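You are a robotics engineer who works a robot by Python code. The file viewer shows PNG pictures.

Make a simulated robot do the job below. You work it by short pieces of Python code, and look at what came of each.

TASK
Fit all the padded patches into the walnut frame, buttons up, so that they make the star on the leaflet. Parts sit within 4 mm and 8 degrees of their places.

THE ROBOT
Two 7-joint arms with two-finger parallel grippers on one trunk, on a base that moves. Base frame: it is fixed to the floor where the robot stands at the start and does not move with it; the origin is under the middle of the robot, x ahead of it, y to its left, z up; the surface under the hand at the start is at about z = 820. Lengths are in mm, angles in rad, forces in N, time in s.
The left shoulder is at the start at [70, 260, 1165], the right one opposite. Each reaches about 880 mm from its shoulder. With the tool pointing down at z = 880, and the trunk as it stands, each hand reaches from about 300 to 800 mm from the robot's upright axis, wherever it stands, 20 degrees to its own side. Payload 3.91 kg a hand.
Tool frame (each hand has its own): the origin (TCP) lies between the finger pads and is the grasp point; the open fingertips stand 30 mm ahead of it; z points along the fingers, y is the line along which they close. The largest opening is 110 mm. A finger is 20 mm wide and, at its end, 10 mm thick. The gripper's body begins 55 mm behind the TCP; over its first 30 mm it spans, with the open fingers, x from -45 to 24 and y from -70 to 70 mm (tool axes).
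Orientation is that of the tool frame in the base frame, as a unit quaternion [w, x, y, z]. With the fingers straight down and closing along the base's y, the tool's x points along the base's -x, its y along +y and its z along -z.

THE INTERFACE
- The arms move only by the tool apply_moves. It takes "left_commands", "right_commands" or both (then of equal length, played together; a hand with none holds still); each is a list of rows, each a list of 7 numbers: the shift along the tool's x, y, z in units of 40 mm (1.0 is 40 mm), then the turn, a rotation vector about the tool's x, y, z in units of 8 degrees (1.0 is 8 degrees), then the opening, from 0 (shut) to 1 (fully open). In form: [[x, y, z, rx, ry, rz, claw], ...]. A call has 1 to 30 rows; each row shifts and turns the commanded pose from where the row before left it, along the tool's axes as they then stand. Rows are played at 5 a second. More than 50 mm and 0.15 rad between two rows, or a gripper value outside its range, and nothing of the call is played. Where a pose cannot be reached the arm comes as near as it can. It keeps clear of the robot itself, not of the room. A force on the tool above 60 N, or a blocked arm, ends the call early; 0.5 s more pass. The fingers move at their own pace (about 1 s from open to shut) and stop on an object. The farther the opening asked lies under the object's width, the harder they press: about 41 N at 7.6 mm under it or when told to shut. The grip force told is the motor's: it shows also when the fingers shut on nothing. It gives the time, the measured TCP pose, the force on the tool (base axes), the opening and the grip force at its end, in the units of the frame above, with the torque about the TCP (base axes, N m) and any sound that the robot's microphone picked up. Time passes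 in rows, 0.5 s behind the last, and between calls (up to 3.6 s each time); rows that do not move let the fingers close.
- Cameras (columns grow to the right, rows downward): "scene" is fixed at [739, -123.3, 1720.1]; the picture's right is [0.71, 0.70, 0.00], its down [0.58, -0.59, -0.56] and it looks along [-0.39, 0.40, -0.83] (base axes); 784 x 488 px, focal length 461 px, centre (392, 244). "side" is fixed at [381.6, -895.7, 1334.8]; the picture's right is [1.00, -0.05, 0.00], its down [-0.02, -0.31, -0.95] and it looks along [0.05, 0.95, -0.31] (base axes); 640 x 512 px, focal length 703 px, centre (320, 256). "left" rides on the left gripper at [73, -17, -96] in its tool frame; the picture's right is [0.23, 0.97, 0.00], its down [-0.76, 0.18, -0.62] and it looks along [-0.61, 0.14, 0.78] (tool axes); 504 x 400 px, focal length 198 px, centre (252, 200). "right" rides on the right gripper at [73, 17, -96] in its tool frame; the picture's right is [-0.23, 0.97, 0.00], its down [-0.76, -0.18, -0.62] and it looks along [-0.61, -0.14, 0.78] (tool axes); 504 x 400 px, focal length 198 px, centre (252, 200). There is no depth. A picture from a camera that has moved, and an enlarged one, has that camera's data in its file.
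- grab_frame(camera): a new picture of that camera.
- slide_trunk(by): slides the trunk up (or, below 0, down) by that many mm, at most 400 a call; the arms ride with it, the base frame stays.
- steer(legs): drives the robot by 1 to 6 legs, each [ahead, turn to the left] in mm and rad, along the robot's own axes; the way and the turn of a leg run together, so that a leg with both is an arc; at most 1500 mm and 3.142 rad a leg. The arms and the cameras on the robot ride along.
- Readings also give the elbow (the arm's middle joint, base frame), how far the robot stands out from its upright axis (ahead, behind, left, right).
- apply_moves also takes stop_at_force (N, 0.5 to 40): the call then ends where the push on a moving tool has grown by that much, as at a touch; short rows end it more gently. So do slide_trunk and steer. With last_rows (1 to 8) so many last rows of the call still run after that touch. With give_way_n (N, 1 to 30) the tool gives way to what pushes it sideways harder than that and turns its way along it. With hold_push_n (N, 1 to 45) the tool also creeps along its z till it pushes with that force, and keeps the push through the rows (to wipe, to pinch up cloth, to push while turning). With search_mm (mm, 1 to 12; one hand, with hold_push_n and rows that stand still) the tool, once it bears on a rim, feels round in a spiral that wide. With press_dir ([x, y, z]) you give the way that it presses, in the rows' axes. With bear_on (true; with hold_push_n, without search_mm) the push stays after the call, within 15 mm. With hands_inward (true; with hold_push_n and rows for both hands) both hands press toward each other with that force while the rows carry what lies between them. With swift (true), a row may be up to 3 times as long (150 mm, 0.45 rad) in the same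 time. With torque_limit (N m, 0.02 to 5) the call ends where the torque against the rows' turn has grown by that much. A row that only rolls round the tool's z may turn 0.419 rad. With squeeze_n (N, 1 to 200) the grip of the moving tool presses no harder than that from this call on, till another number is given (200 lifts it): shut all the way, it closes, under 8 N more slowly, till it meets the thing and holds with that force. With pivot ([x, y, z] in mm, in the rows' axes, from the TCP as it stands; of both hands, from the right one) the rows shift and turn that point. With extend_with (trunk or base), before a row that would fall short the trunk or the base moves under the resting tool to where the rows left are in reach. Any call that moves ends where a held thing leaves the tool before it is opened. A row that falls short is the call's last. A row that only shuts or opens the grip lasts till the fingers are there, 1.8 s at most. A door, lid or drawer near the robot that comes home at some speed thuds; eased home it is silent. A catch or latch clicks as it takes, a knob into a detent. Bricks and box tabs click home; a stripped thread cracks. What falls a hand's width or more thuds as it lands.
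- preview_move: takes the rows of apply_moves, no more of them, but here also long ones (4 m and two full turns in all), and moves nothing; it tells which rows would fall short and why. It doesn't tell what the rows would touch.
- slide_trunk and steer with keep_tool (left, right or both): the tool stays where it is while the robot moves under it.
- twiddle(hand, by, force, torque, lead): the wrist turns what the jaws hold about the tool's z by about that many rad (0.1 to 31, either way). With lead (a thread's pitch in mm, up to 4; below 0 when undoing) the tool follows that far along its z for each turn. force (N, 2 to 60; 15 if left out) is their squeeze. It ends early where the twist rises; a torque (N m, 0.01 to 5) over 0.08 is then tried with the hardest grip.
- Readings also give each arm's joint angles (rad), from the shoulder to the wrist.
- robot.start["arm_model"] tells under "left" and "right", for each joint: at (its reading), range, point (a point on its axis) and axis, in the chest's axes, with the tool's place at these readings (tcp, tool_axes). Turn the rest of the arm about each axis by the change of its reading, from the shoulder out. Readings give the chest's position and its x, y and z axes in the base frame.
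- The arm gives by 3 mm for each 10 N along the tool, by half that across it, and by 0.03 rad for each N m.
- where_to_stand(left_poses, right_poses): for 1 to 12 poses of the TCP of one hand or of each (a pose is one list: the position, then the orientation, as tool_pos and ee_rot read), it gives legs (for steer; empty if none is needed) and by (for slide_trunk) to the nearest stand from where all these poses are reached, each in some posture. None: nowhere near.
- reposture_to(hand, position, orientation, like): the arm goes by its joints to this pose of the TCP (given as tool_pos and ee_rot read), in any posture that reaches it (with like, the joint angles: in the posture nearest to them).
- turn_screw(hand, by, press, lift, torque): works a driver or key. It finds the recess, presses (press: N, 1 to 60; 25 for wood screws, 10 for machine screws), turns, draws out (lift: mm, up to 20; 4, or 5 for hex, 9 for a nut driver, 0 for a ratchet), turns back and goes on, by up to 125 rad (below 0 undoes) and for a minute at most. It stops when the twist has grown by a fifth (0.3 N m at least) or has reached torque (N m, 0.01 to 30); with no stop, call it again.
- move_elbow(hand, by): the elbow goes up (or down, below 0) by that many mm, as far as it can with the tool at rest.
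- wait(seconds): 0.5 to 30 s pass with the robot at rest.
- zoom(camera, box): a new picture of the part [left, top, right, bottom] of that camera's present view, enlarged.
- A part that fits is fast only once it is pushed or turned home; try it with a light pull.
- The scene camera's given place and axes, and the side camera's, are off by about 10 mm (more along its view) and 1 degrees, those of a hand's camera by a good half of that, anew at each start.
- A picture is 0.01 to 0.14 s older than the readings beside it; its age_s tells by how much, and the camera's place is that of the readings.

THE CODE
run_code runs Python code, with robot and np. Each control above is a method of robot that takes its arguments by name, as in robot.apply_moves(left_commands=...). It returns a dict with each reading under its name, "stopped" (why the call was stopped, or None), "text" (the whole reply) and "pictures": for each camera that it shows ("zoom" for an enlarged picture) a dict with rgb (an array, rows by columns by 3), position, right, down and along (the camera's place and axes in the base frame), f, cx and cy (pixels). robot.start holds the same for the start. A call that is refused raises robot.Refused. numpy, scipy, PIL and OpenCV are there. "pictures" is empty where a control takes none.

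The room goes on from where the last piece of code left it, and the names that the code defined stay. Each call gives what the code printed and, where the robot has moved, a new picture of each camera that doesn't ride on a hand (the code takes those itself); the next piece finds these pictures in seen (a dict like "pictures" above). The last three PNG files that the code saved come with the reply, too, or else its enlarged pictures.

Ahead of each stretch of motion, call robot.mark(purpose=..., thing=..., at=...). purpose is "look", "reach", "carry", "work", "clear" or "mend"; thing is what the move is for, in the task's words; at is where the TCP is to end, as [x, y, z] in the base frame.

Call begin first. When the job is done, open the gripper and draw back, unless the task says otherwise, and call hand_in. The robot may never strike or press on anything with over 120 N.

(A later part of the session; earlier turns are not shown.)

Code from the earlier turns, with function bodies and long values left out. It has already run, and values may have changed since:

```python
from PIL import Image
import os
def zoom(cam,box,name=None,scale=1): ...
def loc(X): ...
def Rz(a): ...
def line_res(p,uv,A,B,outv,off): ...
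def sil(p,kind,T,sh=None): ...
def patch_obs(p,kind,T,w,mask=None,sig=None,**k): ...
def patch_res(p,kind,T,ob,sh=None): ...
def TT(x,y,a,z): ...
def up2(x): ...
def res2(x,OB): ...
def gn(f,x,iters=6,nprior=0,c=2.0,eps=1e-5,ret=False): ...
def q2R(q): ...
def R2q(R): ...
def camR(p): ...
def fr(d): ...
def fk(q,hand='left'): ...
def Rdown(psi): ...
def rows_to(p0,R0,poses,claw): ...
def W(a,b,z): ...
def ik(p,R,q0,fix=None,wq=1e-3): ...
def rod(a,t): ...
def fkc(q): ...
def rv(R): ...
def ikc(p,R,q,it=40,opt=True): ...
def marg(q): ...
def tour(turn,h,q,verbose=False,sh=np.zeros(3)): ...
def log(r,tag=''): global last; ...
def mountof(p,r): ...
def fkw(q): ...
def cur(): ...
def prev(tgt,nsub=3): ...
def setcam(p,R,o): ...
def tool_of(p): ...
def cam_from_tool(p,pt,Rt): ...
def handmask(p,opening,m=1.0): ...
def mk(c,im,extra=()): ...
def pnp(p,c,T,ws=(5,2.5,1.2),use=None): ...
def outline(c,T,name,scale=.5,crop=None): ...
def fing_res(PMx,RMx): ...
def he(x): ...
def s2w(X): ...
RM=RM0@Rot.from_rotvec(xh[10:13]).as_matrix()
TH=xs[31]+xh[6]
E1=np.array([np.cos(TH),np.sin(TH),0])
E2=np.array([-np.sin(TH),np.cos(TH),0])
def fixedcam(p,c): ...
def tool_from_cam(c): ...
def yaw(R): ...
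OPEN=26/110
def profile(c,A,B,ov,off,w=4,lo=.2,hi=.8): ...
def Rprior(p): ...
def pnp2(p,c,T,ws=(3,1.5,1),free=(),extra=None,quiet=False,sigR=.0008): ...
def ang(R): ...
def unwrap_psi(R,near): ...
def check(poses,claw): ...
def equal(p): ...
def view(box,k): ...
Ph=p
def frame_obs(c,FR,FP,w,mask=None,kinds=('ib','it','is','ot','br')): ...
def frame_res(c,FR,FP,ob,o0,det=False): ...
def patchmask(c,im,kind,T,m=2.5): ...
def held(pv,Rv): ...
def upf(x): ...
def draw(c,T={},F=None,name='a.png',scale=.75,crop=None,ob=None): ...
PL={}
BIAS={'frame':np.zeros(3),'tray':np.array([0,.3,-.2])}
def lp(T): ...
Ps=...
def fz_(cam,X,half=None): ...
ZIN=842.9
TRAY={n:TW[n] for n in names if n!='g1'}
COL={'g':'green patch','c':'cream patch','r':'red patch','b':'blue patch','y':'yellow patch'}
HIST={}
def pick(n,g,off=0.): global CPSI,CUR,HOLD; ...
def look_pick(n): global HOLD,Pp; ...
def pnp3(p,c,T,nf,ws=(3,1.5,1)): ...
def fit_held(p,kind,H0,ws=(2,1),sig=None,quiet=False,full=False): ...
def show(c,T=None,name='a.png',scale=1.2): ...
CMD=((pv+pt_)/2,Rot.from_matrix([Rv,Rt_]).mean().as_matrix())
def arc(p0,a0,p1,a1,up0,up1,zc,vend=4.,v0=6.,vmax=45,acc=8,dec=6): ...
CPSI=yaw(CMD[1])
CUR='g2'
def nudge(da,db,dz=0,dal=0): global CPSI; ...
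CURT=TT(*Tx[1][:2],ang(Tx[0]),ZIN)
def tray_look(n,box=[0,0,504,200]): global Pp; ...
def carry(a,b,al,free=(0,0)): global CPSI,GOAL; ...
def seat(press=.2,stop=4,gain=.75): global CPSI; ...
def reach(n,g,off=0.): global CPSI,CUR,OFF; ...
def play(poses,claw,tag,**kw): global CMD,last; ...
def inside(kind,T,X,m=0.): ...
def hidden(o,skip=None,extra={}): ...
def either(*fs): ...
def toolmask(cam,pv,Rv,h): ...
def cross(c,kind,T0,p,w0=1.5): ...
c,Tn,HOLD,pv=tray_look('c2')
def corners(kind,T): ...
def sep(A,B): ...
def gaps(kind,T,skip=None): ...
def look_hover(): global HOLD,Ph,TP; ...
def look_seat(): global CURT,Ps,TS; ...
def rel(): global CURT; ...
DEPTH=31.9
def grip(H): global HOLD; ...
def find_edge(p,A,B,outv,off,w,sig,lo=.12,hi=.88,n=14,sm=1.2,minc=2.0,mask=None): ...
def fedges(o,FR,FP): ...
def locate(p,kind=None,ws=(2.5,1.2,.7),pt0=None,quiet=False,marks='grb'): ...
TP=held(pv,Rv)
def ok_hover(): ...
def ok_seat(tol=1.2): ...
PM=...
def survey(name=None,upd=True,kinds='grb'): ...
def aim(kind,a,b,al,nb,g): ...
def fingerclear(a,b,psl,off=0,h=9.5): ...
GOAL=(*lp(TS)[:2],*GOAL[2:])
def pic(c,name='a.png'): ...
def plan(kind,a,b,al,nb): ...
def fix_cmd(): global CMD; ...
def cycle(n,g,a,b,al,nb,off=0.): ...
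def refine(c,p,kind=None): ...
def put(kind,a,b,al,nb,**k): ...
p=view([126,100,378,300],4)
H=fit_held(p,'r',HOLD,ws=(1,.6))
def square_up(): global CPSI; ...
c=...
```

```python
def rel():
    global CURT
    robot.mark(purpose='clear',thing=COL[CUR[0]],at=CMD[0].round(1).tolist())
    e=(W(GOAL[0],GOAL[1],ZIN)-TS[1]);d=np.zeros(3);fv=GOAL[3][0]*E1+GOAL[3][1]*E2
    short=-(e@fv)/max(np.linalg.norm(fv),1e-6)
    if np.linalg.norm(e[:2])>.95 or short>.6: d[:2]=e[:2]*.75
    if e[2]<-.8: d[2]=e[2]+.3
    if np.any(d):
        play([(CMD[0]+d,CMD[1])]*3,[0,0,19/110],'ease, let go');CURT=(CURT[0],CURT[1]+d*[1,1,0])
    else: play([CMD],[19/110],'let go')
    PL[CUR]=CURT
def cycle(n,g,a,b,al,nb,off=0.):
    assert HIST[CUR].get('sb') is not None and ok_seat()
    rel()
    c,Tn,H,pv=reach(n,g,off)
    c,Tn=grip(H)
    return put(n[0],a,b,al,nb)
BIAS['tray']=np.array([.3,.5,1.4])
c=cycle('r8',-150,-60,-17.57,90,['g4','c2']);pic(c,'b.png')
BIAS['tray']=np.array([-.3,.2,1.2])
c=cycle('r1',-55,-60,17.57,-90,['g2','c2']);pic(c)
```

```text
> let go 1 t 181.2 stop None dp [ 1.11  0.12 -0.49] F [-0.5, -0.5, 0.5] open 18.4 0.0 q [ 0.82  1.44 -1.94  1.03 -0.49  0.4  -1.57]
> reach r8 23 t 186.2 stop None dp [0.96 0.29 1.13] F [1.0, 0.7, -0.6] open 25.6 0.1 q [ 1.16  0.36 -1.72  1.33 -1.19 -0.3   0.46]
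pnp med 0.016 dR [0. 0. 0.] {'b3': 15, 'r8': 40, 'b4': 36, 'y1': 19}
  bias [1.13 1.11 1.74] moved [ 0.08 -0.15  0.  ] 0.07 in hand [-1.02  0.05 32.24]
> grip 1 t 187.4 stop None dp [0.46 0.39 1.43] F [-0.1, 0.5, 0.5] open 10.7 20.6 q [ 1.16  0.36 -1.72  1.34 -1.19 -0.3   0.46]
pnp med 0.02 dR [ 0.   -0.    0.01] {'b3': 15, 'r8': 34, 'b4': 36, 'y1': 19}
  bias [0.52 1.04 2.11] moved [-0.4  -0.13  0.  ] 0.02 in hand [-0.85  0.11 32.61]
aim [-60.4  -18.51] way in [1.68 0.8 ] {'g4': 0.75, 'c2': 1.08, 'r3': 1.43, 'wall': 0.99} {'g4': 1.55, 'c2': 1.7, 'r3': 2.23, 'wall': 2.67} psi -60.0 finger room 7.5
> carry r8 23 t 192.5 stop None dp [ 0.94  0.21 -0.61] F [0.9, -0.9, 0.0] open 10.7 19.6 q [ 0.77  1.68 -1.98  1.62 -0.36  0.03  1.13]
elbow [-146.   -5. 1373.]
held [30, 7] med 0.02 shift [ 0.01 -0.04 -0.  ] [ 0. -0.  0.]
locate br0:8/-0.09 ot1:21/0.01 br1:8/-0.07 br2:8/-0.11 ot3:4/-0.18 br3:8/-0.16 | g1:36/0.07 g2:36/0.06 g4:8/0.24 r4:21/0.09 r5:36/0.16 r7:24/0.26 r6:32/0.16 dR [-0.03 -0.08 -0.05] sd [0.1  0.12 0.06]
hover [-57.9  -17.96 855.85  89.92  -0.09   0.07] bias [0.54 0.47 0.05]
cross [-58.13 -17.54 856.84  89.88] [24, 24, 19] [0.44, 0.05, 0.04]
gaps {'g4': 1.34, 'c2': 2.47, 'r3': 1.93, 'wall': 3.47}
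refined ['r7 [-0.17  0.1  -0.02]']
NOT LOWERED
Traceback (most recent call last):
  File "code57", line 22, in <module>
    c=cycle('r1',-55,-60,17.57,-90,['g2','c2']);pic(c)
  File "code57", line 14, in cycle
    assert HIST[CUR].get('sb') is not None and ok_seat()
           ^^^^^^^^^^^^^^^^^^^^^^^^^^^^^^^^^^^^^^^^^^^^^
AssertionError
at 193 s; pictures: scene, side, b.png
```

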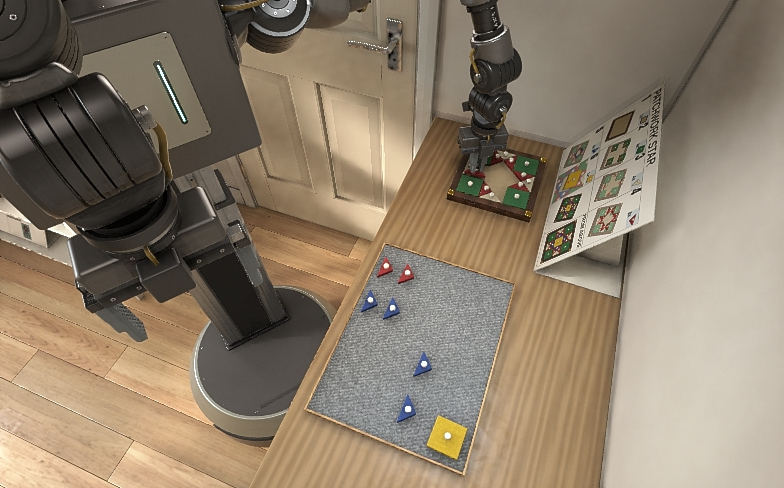

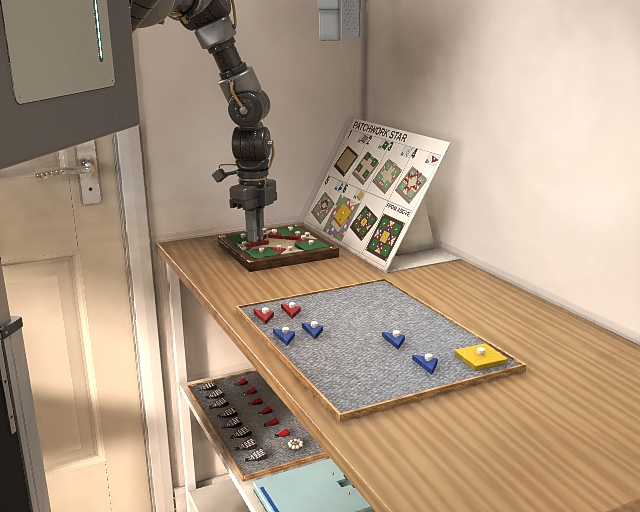

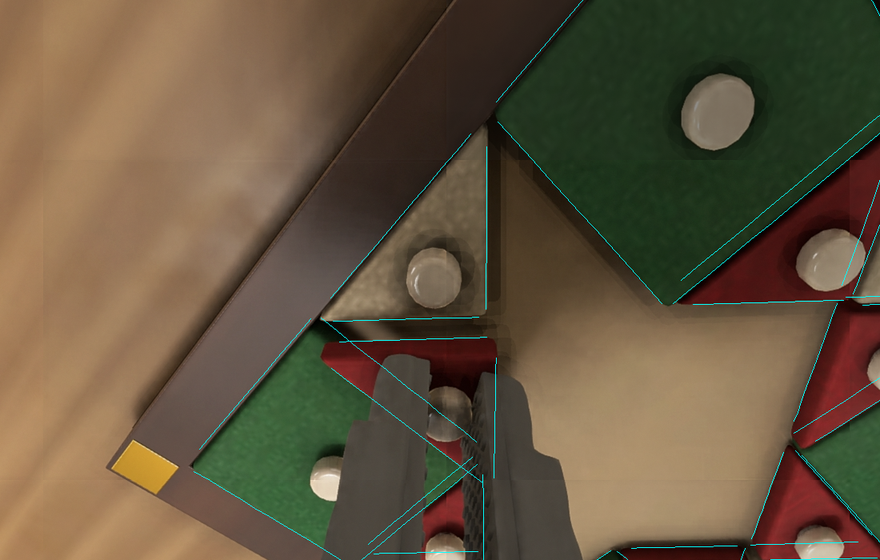

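```python
dx=HIST[CUR]['x']/2;Rv=tool_from_cam(c)[1]
HOLD=(HOLD[0],HOLD[1]+Rv.T@dx);TP=(TP[0],TP[1]+dx)
c=seat(press=0.,stop=5);pic(c,'b.png')
def ok_hover():
    e=lp(TP)[:2]-np.array(GOAL[:2])-GOAL[3];da=(lp(TP)[3]-GOAL[2]+180)%360-180
    return np.linalg.norm(e)<2.2 and abs(da)<2 and np.linalg.norm(HIST[CUR]['x'])<1 and np.linalg.norm(HIST[CUR]['hb'])<2.4
c=cycle('r1',-55,-60,17.57,-90,['g2','c2']);pic(c)
```

```text
corr [-0.53  0.03] 0.0 13.4
> seat 7 t 194.2 stop None dp [-0.72  0.98 -0.27] F [-0.3, 0.0, 0.2] open 10.7 20.4 q [ 0.75  1.64 -2.01  1.59 -0.32  0.03  1.14]
locate ot0:14/0.19 br0:8/-0.03 ot1:20/0.01 br1:7/-0.01 br2:8/-0.10 ot3:3/-0.21 br3:8/-0.18 | g1:36/0.12 g2:35/0.03 g4:6/0.18 r4:21/0.14 r5:26/0.27 r7:23/0.18 r6:32/0.25 dR [ 0.01 -0.1  -0.  ] sd [0.1  0.1  0.06]
seated [-60.14 -18.5  843.4   89.93   0.04   0.07] bias [0.69 0.52 0.54]
cross [-60.22 -18.33 843.61  89.91] [9, 8, 3] [0.04, 0.11, 0.06]
  error [0.22 0.1  0.6 ] gaps {'g4': 0.8, 'c2': 1.18, 'r3': 1.49, 'wall': 1.2}
> let go 1 t 194.8 stop None dp [-1.02 -0.02 -0.37] F [0.8, -0.4, 0.3] open 18.7 0.0 q [ 0.75  1.64 -2.01  1.6  -0.31  0.03  1.14]
> reach r1 16 t 198.5 stop None dp [-0.46 -0.21  0.23] F [-0.4, -0.7, 0.2] open 25.5 0.0 q [ 0.91  1.01 -1.84  2.18 -1.   -0.74  2.29]
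pnp med 0.015 dR [0. 0. 0.] {'r1': 53}
  bias [-0.3   0.2   0.91] moved [-0.45 -0.5   0.  ] -0.14 in hand [ 0.26 -0.6  31.61]
> grip 1 t 199.7 stop None dp [-0.16  0.19  0.23] F [0.0, -0.2, 0.6] open 10.6 21.1 q [ 0.91  1.01 -1.84  2.18 -1.   -0.73  2.29]
pnp med 0.012 dR [-0.  0.  0.] {'r1': 30, 'r2': 3}
  bias [0.21 0.38 1.6 ] moved [0.6  0.35 0.  ] 1.3 in hand [ 0.19  0.29 32.3 ]
aim [-60.22  17.34] way in [ 1.79 -0.8 ] {'g2': 0.75, 'c2': 1.0, 'r7': 2.61, 'r8': 1.33, 'wall': 1.17} {'g2': 1.55, 'c2': 1.7, 'r7': 3.41, 'r8': 1.94, 'wall': 2.96} psi -146.0 finger room 7.7
> carry r1 19 t 203.9 stop None dp [-0.96 -0.06 -0.6 ] F [0.1, -0.3, 0.4] open 10.6 21.0 q [ 0.72  1.67 -2.02  1.53 -0.28  0.12 -0.4 ]
elbow [-149.   -3. 1374.]
held [14, 17] med 0.027 shift [-0.12 -0.04 -0.  ] [ 0.   -0.   -0.21]
locate ot1:12/-0.01 br1:8/-0.02 ot2:10/0.18 br2:8/-0.06 ot3:22/-0.03 | g1:7/0.07 g2:33/0.10 g3:36/0.07 g4:10/0.10 r3:35/0.06 r4:27/0.25 r5:31/0.12 r7:36/0.10 r6:20/0.18 r8:11/0.24 dR [-0.09 -0.    0.08] sd [0.1  0.09 0.05]
hover [-57.97  16.78 855.86 -89.35  -0.39   0.12] bias [0.1  0.84 0.06]
cross [-57.88  16.87 856.03 -89.38] [21, 32, 17] [0.14, 0.07, 0.03]
gaps {'g2': 1.11, 'c2': 1.93, 'r7': 2.82, 'r8': 2.62, 'wall': 3.33}
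refined ['r4 [ 0.11 -0.09  0.01]', 'r7 [-0.15 -0.15  0.08]']
corr [-0.38 -0.21] -0.65 13.0
> seat 7 t 205.6 stop None dp [-0.03 -0.97 -0.05] F [-0.5, -0.1, 0.5] open 10.6 21.3 q [ 0.7   1.64 -2.04  1.5  -0.23  0.12 -0.39]
locate ot1:12/0.00 br1:8/-0.03 ot2:11/0.13 br2:8/-0.07 ot3:20/-0.01 | g1:6/0.13 g2:24/0.07 g3:23/0.07 g4:7/0.12 r3:34/0.05 r4:24/0.07 r5:29/0.11 r7:36/0.16 r6:18/0.14 r8:11/0.17 dR [-0.07  0.01  0.02] sd [0.09 0.09 0.05]
seated [-59.43  16.71 843.05 -90.33  -0.45   0.12] bias [0.97 0.5  0.3 ]
cross [-59.56  16.84 843.55 -90.37] [0, 16, 7] [0.09, 0.11]
  error [ 0.72 -0.57  0.4 ] gaps {'g2': 1.23, 'c2': 1.1, 'r7': 3.18, 'r8': 1.19, 'wall': 1.96}
at 206 s; pictures: scene, side, b.png, a.png
```

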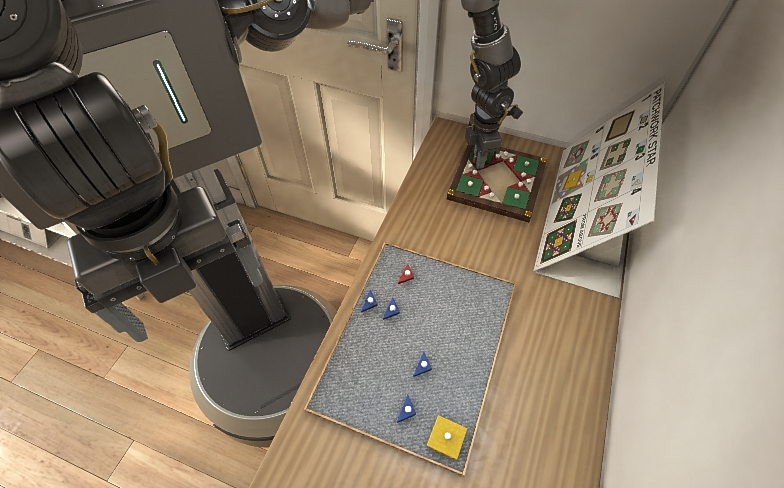

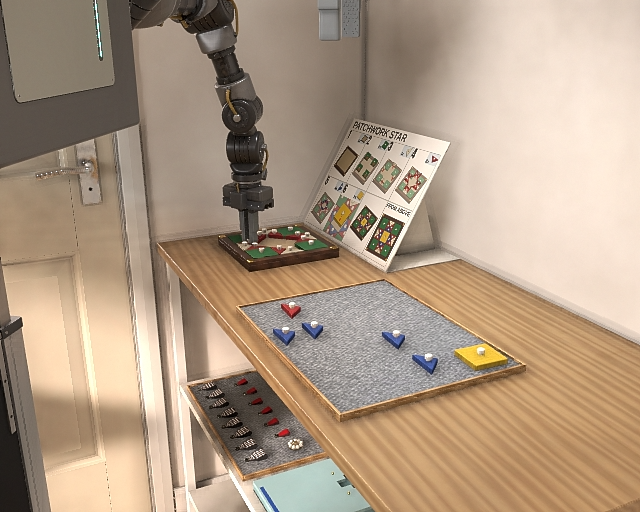

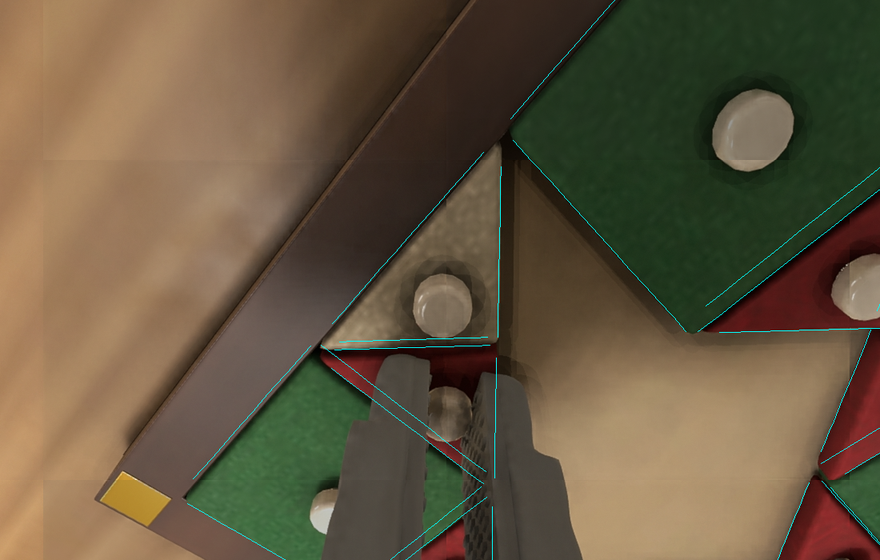

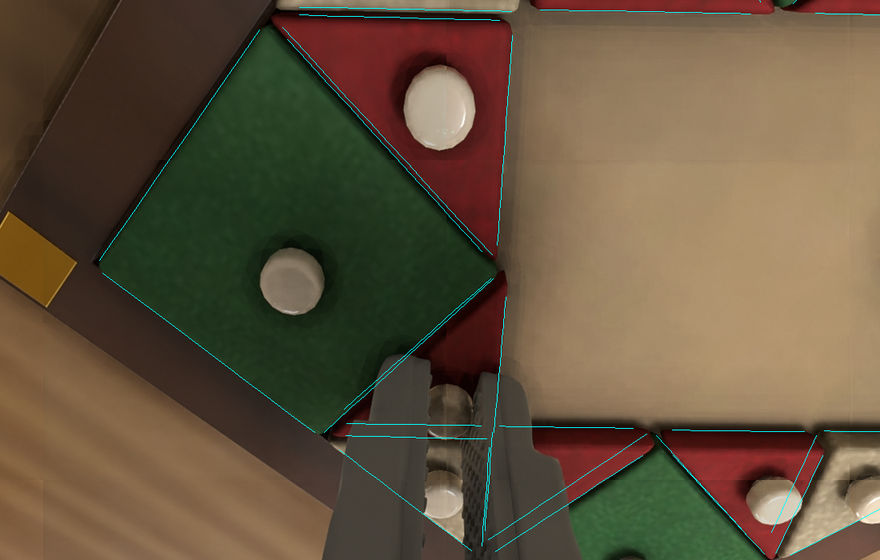

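```python
def carry(a,b,al,free=(0,0)):
    global CPSI,GOAL
    n=CUR;GOAL=(a,b,al,free)
    now=(ang(Rdown(CPSI)@HOLD[0])-TH+np.pi)%(2*np.pi)-np.pi;psi=CPSI+(np.radians(al)-now)
    R=Rdown(psi);goal=W(a+free[0],b+free[1],ZIN+13.5)-R@HOLD[1]-BIAS['frame']
    for k in (1,1.15,1.3,1.5):
        poses=arc(CMD[0],CPSI,goal,psi,19,13,912,vmax=40,acc=6*k,vend=2,dec=5*k)
        if len(poses)<=30: break
    assert check(poses,0)
    robot.mark(purpose='carry',thing=COL[n[0]],at=(goal-[0,0,13.5]).round(1).tolist())
    r=play(poses,0,'carry '+n);CPSI=psi;TRAY.pop(n,None)
    assert r['stopped'] is None
    print('elbow',loc(r['left_elbow']).round(0))
    return look_hover()
BIAS['tray']=np.array([.3,.4,1.3]);BIAS['frame']=np.array([0,.3,.3])
c=cycle('r2',-160,17.57,-60,180,['g3','c4']);pic(c);os.remove('b.png')
```

```text
> ease, let go 3 t 206.5 stop None dp [ 0.13 -0.95 -0.45] F [0.3, -0.6, 1.1] open 19.1 0.1 q [ 0.7   1.64 -2.04  1.5  -0.23  0.12 -0.39]
> reach r2 16 t 210.1 stop None dp [ 1.05 -2.2   0.33] F [0.0, 0.2, 0.5] open 26.5 0.0 q [ 0.94  1.06 -1.76  2.06 -0.99 -0.6   0.24]
pnp med 0.013 dR [ 0. -0. -0.] {'r2': 46}
  bias [0.3  0.4  1.03] moved [-0.03  0.64  0.  ] 0.12 in hand [ 0.36 -0.6  31.62]
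> grip 1 t 211.3 stop None dp [ 0.35  1.   -0.07] F [-0.2, -1.1, -0.4] open 10.4 20.8 q [ 0.93  1.06 -1.76  2.06 -0.99 -0.6   0.24]
pnp med 0.005 dR [-0. -0. -0.] {'r2': 29}
  bias [0.3 0.4 1.3] moved [ 0.13 -0.36  0.  ] 0.05 in hand [-0.13  0.21 31.9 ]
aim [ 17.95 -60.4 ] way in [-0.8   1.14] {'g3': 0.75, 'c4': 1.46, 'r3': 1.8, 'r5': 1.73, 'wall': 0.99} {'g3': 1.55, 'c4': 1.7, 'r3': 2.04, 'r5': 2.53, 'wall': 2.13} psi 20.0 finger room 6.9
> carry r2 29 t 217.6 stop None dp [-0.28 -0.28  0.2 ] F [-0.5, 0.2, 0.4] open 10.4 20.5 q [ 0.7   1.56 -1.68  1.47 -0.59  0.08  2.53]
elbow [-122.  -25. 1346.]
held [6, 26, 3] med 0.021 shift [ 0.02 -0.   -0.  ] [-0.   -0.    0.18]
locate ot0:2/-0.22 br0:8/-0.06 ot1:18/0.16 br1:2/-0.06 ot2:16/-0.02 br2:4/-0.15 ot3:23/-0.09 br3:8/-0.08 | g1:5/0.24 g2:36/0.14 g3:5/0.09 g4:32/0.11 r3:24/0.16 r4:36/0.28 r7:19/0.05 r6:6/0.13 r8:24/0.09 r1:9/0.31 dR [-0.01 -0.03  0.  ] sd [0.09 0.11 0.05]
hover [ 16.75 -59.01 856.69 179.69  -0.44   0.43] bias [-0.6   0.52  0.59]
cross [ 16.74 -58.97 856.68 179.65] [13, 21, 14] [0.11, 0.02, 0.02]
gaps {'g3': 1.8, 'c4': 1.46, 'r3': 2.01, 'r5': 2.78, 'wall': 2.34}
refined ['g2 [-0.07 -0.11 -0.03]']
corr [ 0.3  -0.21] 0.31 13.8
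> seat 7 t 219.3 stop None dp [-1.51  0.23  0.09] F [0.3, 0.6, 0.6] open 10.4 21.1 q [ 0.68  1.52 -1.69  1.43 -0.56  0.08  2.54]
locate br0:8/-0.05 ot1:15/0.19 ot2:10/-0.00 ot3:21/-0.09 br3:8/-0.09 | g2:36/0.08 g4:31/0.09 r3:24/0.08 r4:36/0.33 r7:18/0.05 r6:4/0.25 r8:24/0.04 r1:9/0.19 dR [ 0.02 -0.07 -0.02] sd [0.09 0.1  0.05]
seated [  18.07  -60.14  842.63 -179.77   -0.3     0.45] bias [-0.4   0.81  0.32]
cross [  18.15  -60.14  842.63 -179.77] [0, 5, 0] [0.15]
  error [ 0.17  0.26 -0.27] gaps {'g3': 0.7, 'c4': 1.77, 'r3': 2.16, 'r5': 1.69, 'wall': 1.29}
at 219 s; pictures: scene, side, a.png
```

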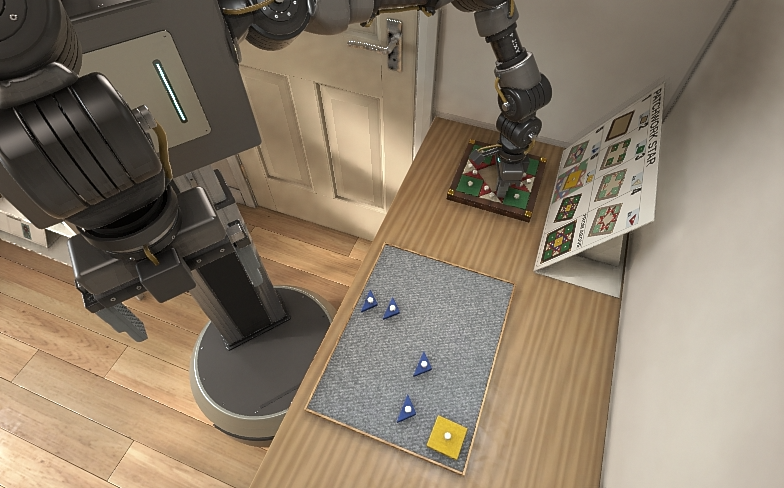

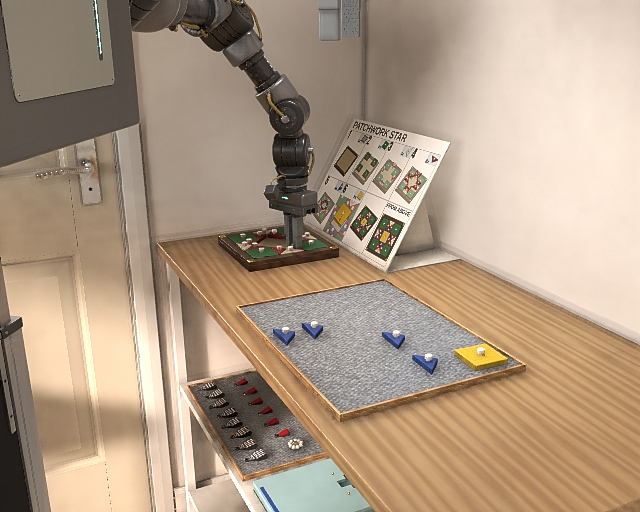

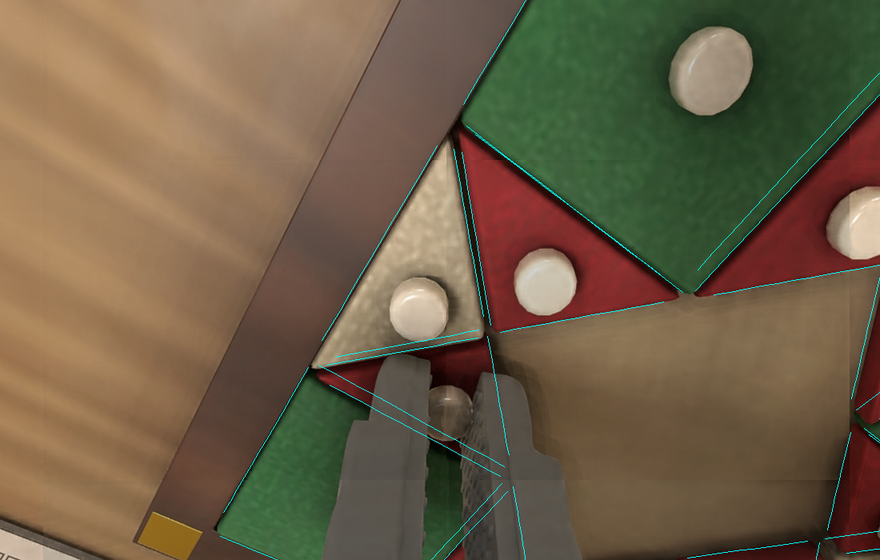

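```python
for n in('b3','b4'):
    T=TRAY[n];psi=ang(T[0]);R=Rdown(psi);goal=T[1]+[0,0,DEPTH]+R[:,0]*2.5
    print(n,check(arc(CMD[0],CPSI,goal,psi,13,14,908,vend=2.5,dec=5,v0=5),0))
print({n:lp(t)[[0,1,3]] for n,t in PL.items()})
Image.new('RGB',(8,8)).save('a.png')
```

```text
b3 True
left hand would fall short: row 13 (row 13: joint 5, 7 at its end (1 is at the shoulder); short by 22.0 mm and 0.017 rad; another posture of the arm reaches the last pose; with extend_with the robot looks for a place from which the rows are in reach)
b4 False
{'g1': array([60.57, 60.49,  0.13]), 'g2': array([-60.65,  59.67,   0.08]), 'g3': array([ 60.4 , -60.41,   0.31]), 'g4': array([-60.66, -60.78,  -0.1 ]), 'c2': array([-77.83,  -0.46,  -0.08]), 'c1': array([  0.27,  77.81, -89.83]), 'c3': array([  77.92,   -0.06, -179.56]), 'c4': array([  0.1 , -78.62,  90.08]), 'r3': array([-18.24, -60.89,   0.16]), 'r4': array([  18.39,   60.25, -179.78]), 'r5': array([ 60.67, -17.94,  89.91]), 'r7': array([-18.66,  60.74,  -0.11]), 'r6': array([ 61.13,  18.05, -89.9 ]), 'r8': array([-60.17, -18.39,  89.95]), 'r1': array([-60.04,  17.31, -90.33])}
at 219 s; pictures: scene, side, a.png
```

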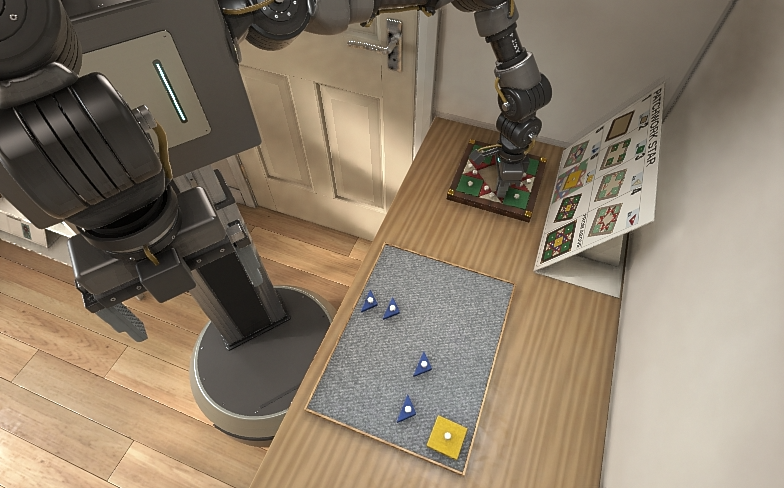

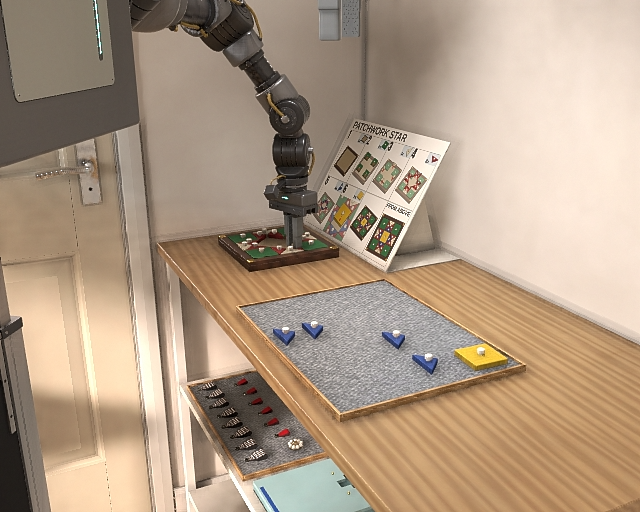

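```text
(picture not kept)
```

```python
BIAS['tray']=np.array([0,.2,1.6]);BIAS['frame']=np.array([-.3,.4,.4])
assert ok_seat()
rel()
c,Tn,H,pv=reach('b3',0,-2.6)
c,Tn=grip(H)
draw(c,Tn,None,'b.png',.8,crop=(600,300,1400,800))
c=carry(*plan('b',0,-42.43,-90,['r3','r2']));refine(c,Ph,'b');pic(c)
```

```text
> let go 1 t 219.9 stop None dp [-1.41  0.43 -0.21] F [-0.5, 0.2, 0.7] open 19.3 0.1 q [ 0.68  1.52 -1.69  1.43 -0.56  0.09  2.54]
> reach b3 19 t 224.3 stop None dp [-0.17  0.35  1.13] F [-0.1, 0.3, 0.9] open 26.1 0.1 q [ 1.03  0.61 -1.5   1.43 -1.26 -0.39  2.93]
pnp med 0.026 dR [-0.01 -0.01  0.02] {'b2': 18, 'b3': 51, 'b4': 33}
  bias [1.14 0.51 1.27] moved [-0.14  0.03  0.  ] 0.09 in hand [-1.45  0.13 31.57]
> grip 2 t 225.5 stop None dp [0.21 0.75 1.73] F [-0.1, -0.4, 0.9] open 10.5 20.2 q [ 1.03  0.62 -1.49  1.44 -1.26 -0.39  2.93]
pnp med 0.017 dR [-0.01  0.   -0.01] {'b2': 19, 'b3': 45, 'b4': 33}
  bias [1.22 1.35 1.38] moved [-0.92  0.67  0.  ] -0.07 in hand [-1.68  0.24 31.67]
aim [ -0.5  -43.24] way in [0.   1.13] {'g3': 2.22, 'g4': 1.59, 'c4': 1.43, 'r3': 1.0, 'r5': 1.35, 'r8': 0.82, 'r2': 1.0} {'g3': 2.21, 'g4': 1.95, 'c4': 2.23, 'r3': 1.8, 'r5': 2.11, 'r8': 1.45, 'r2': 1.8} psi -90.0 finger room 2.7
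Traceback (most recent call last):
  File "code61", line 8, in <module>
    c=carry(*plan('b',0,-42.43,-90,['r3','r2']));refine(c,Ph,'b');pic(c)
             ~~~~^^^^^^^^^^^^^^^^^^^^^^^^^^^^^^
  File "code51", line 17, in plan
    assert np.abs(t-[a,b]).max()<1.8 and fc>3 and min(gaps(kind,T(i)).values())>.7
           ^^^^^^^^^^^^^^^^^^^^^^^^^^^^^^^^^^^^^^^^^^^^^^^^^^^^^^^^^^^^^^^^^^^^^^^
AssertionError
at 226 s; pictures: scene, side, b.png
```

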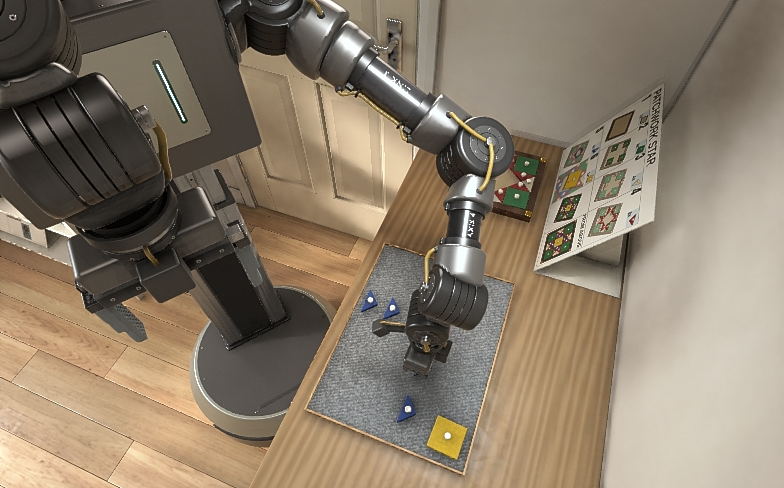

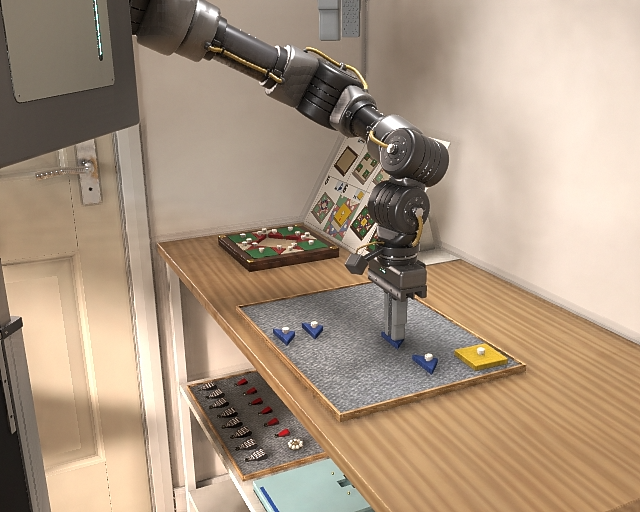

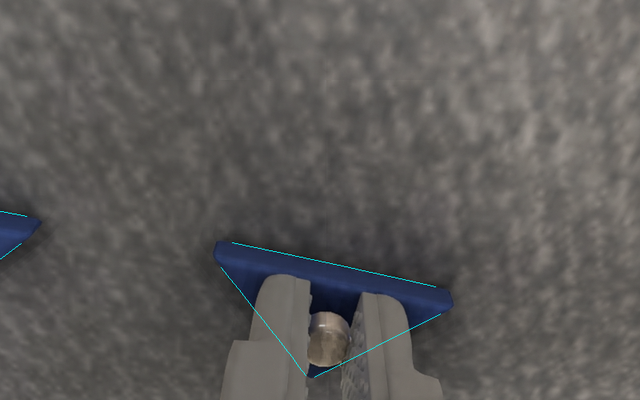

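```python
def plan(kind,a,b,al,nb):
    T=lambda x:TT(*W(*x,0)[:2],TH+np.radians(al),ZIN)
    G=lambda x,n:sep(corners(kind,T(x)),corners(n[0],PL[n]))
    ap=np.array([np.cos(np.radians(al)),np.sin(np.radians(al))]).round();x=np.array([a,b],float)
    t=aim(kind,a,b,al,nb,(.9,.9));ex=(t-x)@ap
    if ex>1.1: t=t-ap*(ex-1.1)
    i=t-ap*max(.5,(1.8-G(t,nb[0]))*1.414)
    psl=np.degrees(CPSI-(ang(Rdown(CPSI)@HOLD[0])-TH+np.pi)%(2*np.pi)+np.pi-TH)+al
    fc=fingerclear(*t,psl,HOLD[1][0])
    print('aim',t,'way in',i-t,gaps(kind,T(t)),gaps(kind,T(i)),'psi',psl.round(0),'finger room',fc)
    assert np.abs(t-[a,b]).max()<1.8 and fc>2.3 and min(gaps(kind,T(i)).values())>.7
    return t[0],t[1],al,tuple(i-t)
c=put('b',0,-42.43,-90,['r3','r2']);pic(c);os.remove('b.png')
```

```text
aim [ -0.5  -43.38] way in [0.   1.27] {'g3': 2.22, 'g4': 1.59, 'c4': 1.33, 'r3': 0.9, 'r5': 1.49, 'r8': 0.97, 'r2': 0.9} {'g3': 2.21, 'g4': 1.95, 'c4': 2.23, 'r3': 1.8, 'r5': 2.11, 'r8': 1.45, 'r2': 1.8} psi -90.0 finger room 2.6
> carry b3 20 t 230.0 stop None dp [-1.54 -1.35 -0.37] F [-0.1, -0.3, 0.4] open 10.5 21.5 q [ 0.7   1.59 -1.76  1.49 -0.52  0.08  0.62]
elbow [-128.  -19. 1351.]
held [10, 7, 30] med 0.021 shift [-0.03 -0.04  0.  ] [-0.    0.    6.97]
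locate ot0:20/-0.08 br0:8/-0.03 ot2:19/0.02 br2:8/-0.08 ot3:11/-0.18 br3:16/-0.08 | g1:23/0.06 g2:12/0.11 g3:17/0.12 g4:29/0.22 r3:12/0.15 r4:19/0.17 r5:36/0.12 r7:14/0.04 r6:33/0.04 r8:36/0.09 r1:24/0.40 dR [ 0.01 -0.05  0.05] sd [0.09 0.09 0.04]
hover [ -1.01 -42.32 856.43 -96.61  -0.2    0.24] bias [-0.79  0.07  0.43]
cross [ -0.91 -42.52 856.01 -96.58] [20, 28, 24] [0.1, 0.05, 0.02]
gaps {'g3': 1.51, 'c4': 3.72, 'r3': -0.04, 'r2': -1.34}
refined ['g4 [0.21 0.04 0.08]', 'r6 [ 0.01  0.13 -0.03]', 'r1 [-0.18  0.11  0.07]']
NOT LOWERED
at 230 s; pictures: scene, side, a.png
```

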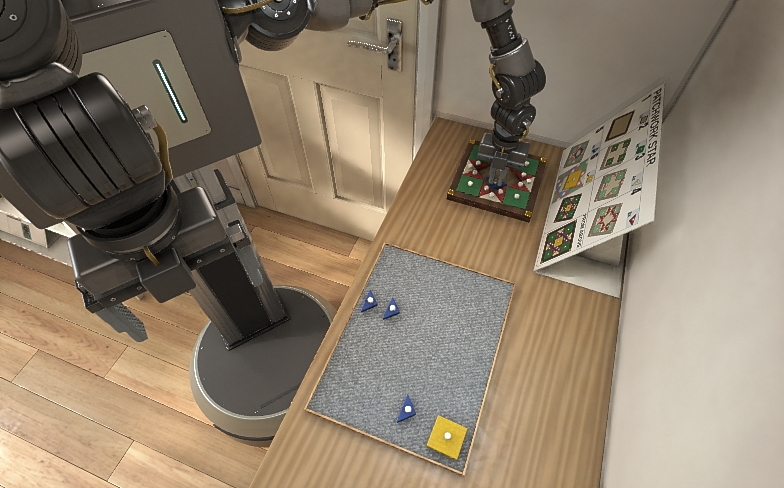

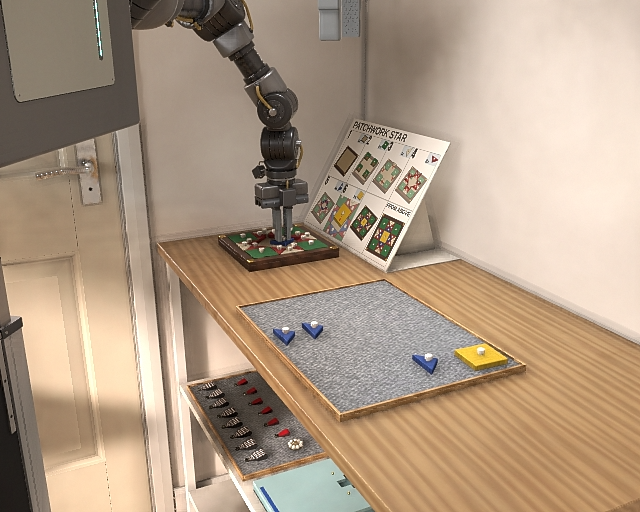

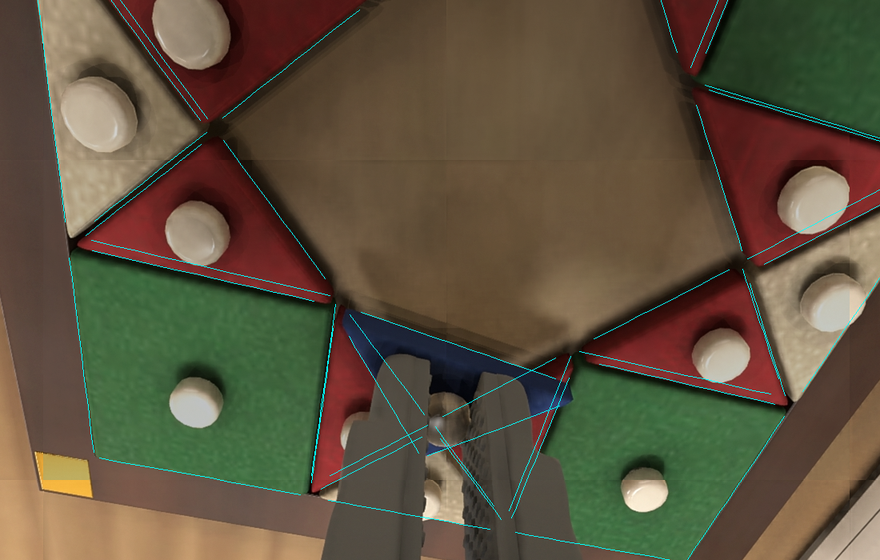

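```python
for h in(5.25,7.75,9.5): print(h,fingerclear(GOAL[0],GOAL[1],-83.4,HOLD[1][0],h),fingerclear(GOAL[0],GOAL[1]+.5,-83.4,HOLD[1][0],h))
if fingerclear(GOAL[0],GOAL[1],-83.4,HOLD[1][0],5.25)>1.3:
    c=square_up()
    if ok_hover(): c=seat(press=0.,stop=4)
pic(c)
```

```text
5.25 2.0 2.5
7.75 1.2 1.7
9.5 1.1 1.6
> square up 2 t 230.6 stop None dp [-0.42  0.28 -0.42] F [0.7, 0.0, 0.1] open 10.5 21.2 q [ 0.7   1.59 -1.75  1.49 -0.51  0.09  0.73]
held [10, 6, 30] med 0.024 shift [-0. -0.  0.] [0.   0.   0.06]
locate ot0:16/-0.11 br0:7/-0.23 ot2:18/-0.01 br2:8/-0.06 ot3:10/-0.14 br3:12/-0.35 | g1:24/0.09 g2:12/0.07 g3:12/0.09 g4:24/0.07 r3:12/0.14 r4:21/0.09 r5:36/0.07 r7:15/0.02 r6:35/0.15 r8:36/0.05 r1:35/0.44 dR [-0.03 -0.04  0.03] sd [0.1  0.09 0.04]
hover [ -0.44 -41.73 855.86 -90.29  -0.18   0.19] bias [-0.71  0.43  0.11]
cross [ -0.42 -41.86 855.58 -90.36] [21, 29, 24] [0.09, 0.07, 0.02]
gaps {'g3': 2.2, 'g4': 2.2, 'c4': 2.47, 'r3': 1.96, 'r5': 2.09, 'r8': 1.78, 'r2': 1.82}
corr [-0.05 -0.23] 0.0 12.8
> seat 7 t 232.4 stop None dp [-1.56  0.99  0.2 ] F [0.2, 0.3, 0.0] open 10.5 21.4 q [ 0.68  1.56 -1.77  1.46 -0.48  0.09  0.74]
locate ot0:16/-0.09 br0:3/0.26 ot2:18/-0.03 br2:8/-0.11 ot3:10/-0.06 br3:12/-0.43 | g1:22/0.05 g2:10/0.05 g3:15/0.04 g4:24/0.06 r3:12/0.20 r4:21/0.09 r5:36/0.07 r7:11/0.07 r6:36/0.12 r8:36/0.08 r1:36/0.48 dR [0.03 0.02 0.03] sd [0.09 0.09 0.04]
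seated [ -0.76 -42.86 843.45 -90.36  -0.22   0.34] bias [-1.13  0.76  0.51]
cross [ -0.78 -42.86 843.47 -90.35] [0, 0, 24] [0.02]
  error [-0.27  0.52  0.56] gaps {'g3': 2.36, 'g4': 1.24, 'c4': 1.97, 'r3': 0.95, 'r5': 1.54, 'r8': 0.82, 'r2': 1.28}
at 232 s; pictures: scene, side, a.png
```

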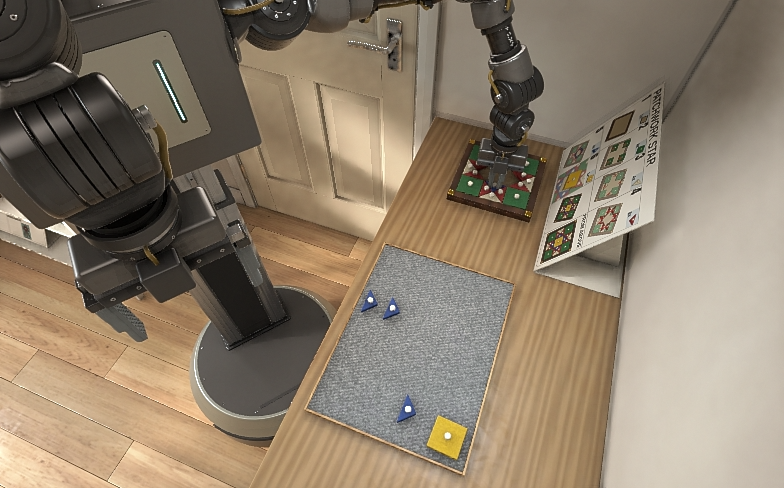

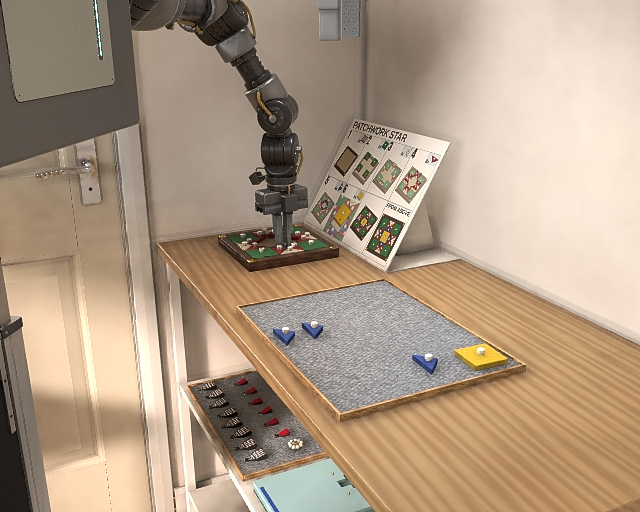

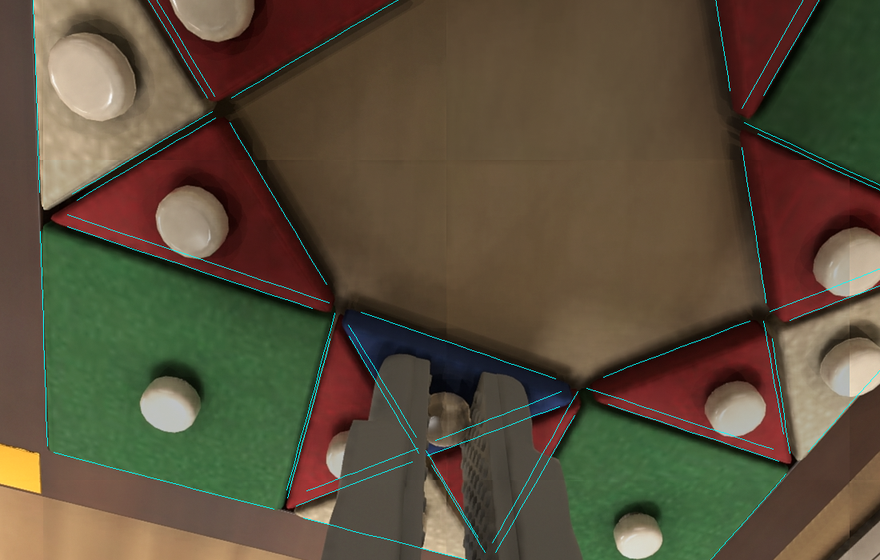

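```python
def refine(c,p,kind=None,pr=(.3,.3,.007),dist=215):
    im=handmask(p,p['rd']['left_opening'],2)
    if kind: im=patchmask(c,im,kind,held(*tool_from_cam(c)),2.5)
    o=np.array(c['position']);m0=mk(c,im);out=[]
    ex={CUR:held(*tool_from_cam(c))} if kind else {}
    for n,T0 in list(PL.items()):
        if n[0]=='c' or np.linalg.norm(T0[1]-o)>dist: continue
        ob=patch_obs(c,n[0],T0,1.1,mask=either(m0,hidden(o,skip=n,extra=ex)),n=12)
        if sum(len(e[2]) for e in ob)<8: continue
        Tn=lambda d:(Rz(d[2])@T0[0],T0[1]+[d[0],d[1],0])
        d=gn(lambda d:np.r_[patch_res(c,n[0],Tn(d),ob)/.6,d/pr],np.zeros(3),3,nprior=3,c=1.5);PL[n]=Tn(d)
        if np.abs(d[:2]).max()>.12 or abs(d[2])>.003: out.append('%s %s res %.2f'%(n,np.r_[d[:2]@np.array([E1[:2],E2[:2]]).T,np.degrees(d[2])],np.median(patch_res(c,n[0],PL[n],ob))))
    print('refined',out)
refine(c,Ps,'b')
RO=16.5/110
def rel():
    global CURT
    robot.mark(purpose='clear',thing=COL[CUR[0]],at=CMD[0].round(1).tolist())
    e=(W(GOAL[0],GOAL[1],ZIN)-TS[1]);d=np.zeros(3);fv=GOAL[3][0]*E1+GOAL[3][1]*E2
    short=-(e@fv)/max(np.linalg.norm(fv),1e-6)
    if np.linalg.norm(e[:2])>.95 or short>.45: d[:2]=e[:2]*.8
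    if e[2]<-.8: d[2]=e[2]+.3
    if np.any(d):
        play([(CMD[0]+d,CMD[1])]*3,[0,0,RO],'ease, let go');CURT=(CURT[0],CURT[1]+d*[1,1,0])
    else: play([CMD],[RO],'let go')
    PL[CUR]=CURT
def reach(n,g,off=0.):
    global CPSI,CUR,OFF
    T=TRAY[n];psi=ang(T[0])+np.radians(g);R=Rdown(psi);OFF=off
    tgt=T[1]+[0,0,DEPTH]-R[:,0]*off;goal=tgt-BIAS['tray']
    poses=arc(CMD[0],CPSI,goal,psi,15,14,908,vend=2.5,dec=5,v0=4,acc=7)
    claw=[RO]*4+[OPEN]*(len(poses)-4)
    assert len(poses)<=30,len(poses)
    assert check(poses,claw)
    robot.mark(purpose='reach',thing=COL[n[0]],at=tgt.round(1).tolist())
    r=play(poses,claw,'reach '+n);CPSI=psi;CUR=n
    assert r['stopped'] is None
    return tray_look(n)
def grip(H):
    global HOLD
    n=CUR;e=H[1]-[OFF,0,DEPTH];assert np.abs(e).max()<4
    d=np.array([e[0] if (abs(e[0])>1.5 or e[0]*np.sign(OFF)<-.8) else 0,e[1] if abs(e[1])>1.5 else 0,e[2] if (e[2]>.2 or e[2]<-.7) else 0])
    if np.any(d[:2]) and e[2]<-.3: d[2]=e[2]
    P=(CMD[0]+CMD[1]@d,CMD[1])
    r=play([P,P],[OPEN,0],'grip',squeeze_n=20) if np.any(d) else play([P],[0],'grip',squeeze_n=20)
    assert r['stopped'] is None and 7.5<r['left_opening']<12.5
    c,Tn,HOLD,pv=tray_look(n);HIST[n]=dict(tb=pv-CMD[0],psi=CPSI,H=HOLD)
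    assert HOLD[1][2]<32.85
    return c,Tn
DEPTH=32.1;BIAS['tray']=np.array([.8,.7,1.7]);BIAS['frame']=np.array([-.3,.3,.3])
c=cycle('b4',-180,42.43,0,0,['r5','r6'],off=3.4);pic(c)
```

```text
refined ['g4 [0.39 0.   0.02] res 0.25', 'r3 [ 0.14  0.   -0.01] res -0.05', 'r6 [0.03 0.15 0.09] res 0.20', 'r1 [-0.44  0.29  0.13] res 0.13']
> ease, let go 3 t 233.3 stop None dp [-0.12 -0.41  0.5 ] F [0.7, 0.3, 1.2] open 16.6 0.2 q [ 0.68  1.56 -1.76  1.46 -0.49  0.09  0.74]
> reach b4 22 t 238.1 stop None dp [-0.08  1.74  0.43] F [-0.2, -0.8, 0.5] open 25.7 0.1 q [ 1.19  0.36 -1.73  1.17 -1.15 -0.22 -0.14]
pnp med 0.014 dR [ 0. -0. -0.] {'b4': 35, 'y1': 29}
  bias [1.01 1.83 1.12] moved [ 0.08 -0.39  0.  ] 0.06 in hand [ 2.69  1.23 31.53]
> grip 1 t 239.4 stop None dp [-0.18  1.84  0.53] F [-0.3, -0.4, 0.6] open 10.5 21.1 q [ 1.19  0.36 -1.73  1.17 -1.15 -0.22 -0.14]
pnp med 0.01 dR [ 0. -0. -0.] {'b4': 34, 'y1': 29}
  bias [0.78 1.84 1.19] moved [-0.86  0.46  0.  ] -1.39 in hand [ 2.38  0.21 31.59]
aim [43.53  0.46] way in [-1.1  0. ] {'g1': 1.39, 'g3': 2.53, 'c3': 0.78, 'r4': 1.04, 'r5': 1.02, 'r6': 1.02, 'r2': 1.54, 'b3': 3.04} {'g1': 1.46, 'g3': 2.54, 'c3': 1.56, 'r4': 1.27, 'r5': 1.8, 'r6': 1.8, 'r2': 1.55, 'b3': 2.97} psi -178.0 finger room 2.7
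> carry b4 24 t 244.7 stop None dp [-1.47 -0.29  0.11] F [0.0, 1.3, -0.6] open 10.5 21.0 q [ 0.79  1.53 -1.84  1.22 -0.54  0.27 -1.03]
elbow [-117.  -30. 1335.]
held [13, 24] med 0.011 shift [-0.03 -0.02 -0.  ] [ 0.   -0.   -0.05]
locate br0:16/-0.09 ot1:23/0.02 br1:8/-0.06 ot3:18/-0.07 br3:8/-0.16 | g1:24/0.02 g2:3/0.01 g3:24/0.05 r4:23/0.11 r5:19/0.04 r7:21/0.09 r6:24/0.14 r2:13/0.03 dR [-0.06  0.03 -0.02] sd [0.11 0.09 0.04]
hover [ 42.03   1.38 856.04   0.12   0.19  -0.11] bias [-0.92  1.05 -0.06]
cross [ 41.97   1.3  855.68   0.16] [32, 15, 19] [0.07, 0.07, 0.03]
gaps {'g1': 1.2, 'g3': 3.4, 'c3': 2.51, 'r4': 1.01, 'r5': 2.66, 'r6': 1.54, 'r2': 2.4, 'b3': 3.82}
refined ['r4 [ 0.13 -0.06 -0.03] res -0.06', 'r6 [ 0.1  -0.18 -0.03] res -0.08']
corr [ 0.32 -0.66] 0.0 13.0
> seat 7 t 246.6 stop None dp [-1.83 -0.43  0.67] F [-0.1, -0.3, -0.2] open 10.5 21.2 q [ 0.76  1.49 -1.85  1.19 -0.5   0.29 -1.01]
locate br0:16/-0.10 ot1:20/0.00 br1:8/-0.06 ot3:15/-0.07 br3:8/-0.14 | g1:24/0.01 g3:24/0.03 r4:22/0.08 r5:12/0.05 r7:20/0.04 r6:12/0.07 r2:8/0.04 dR [-0.07 -0.03  0.01] sd [0.11 0.09 0.05]
seated [ 42.75   0.72 843.04   0.12   0.18  -0.14] bias [-1.57  0.76 -0.1 ]
cross [ 42.7    0.58 842.77   0.17] [10, 0, 7] [0.08, 0.06]
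  error [-0.8   0.19  0.  ] gaps {'g1': 1.24, 'g3': 2.7, 'c3': 1.51, 'r4': 1.01, 'r5': 1.67, 'r6': 1.46, 'r2': 1.38, 'b3': 3.13}
at 247 s; pictures: scene, side, a.png
```

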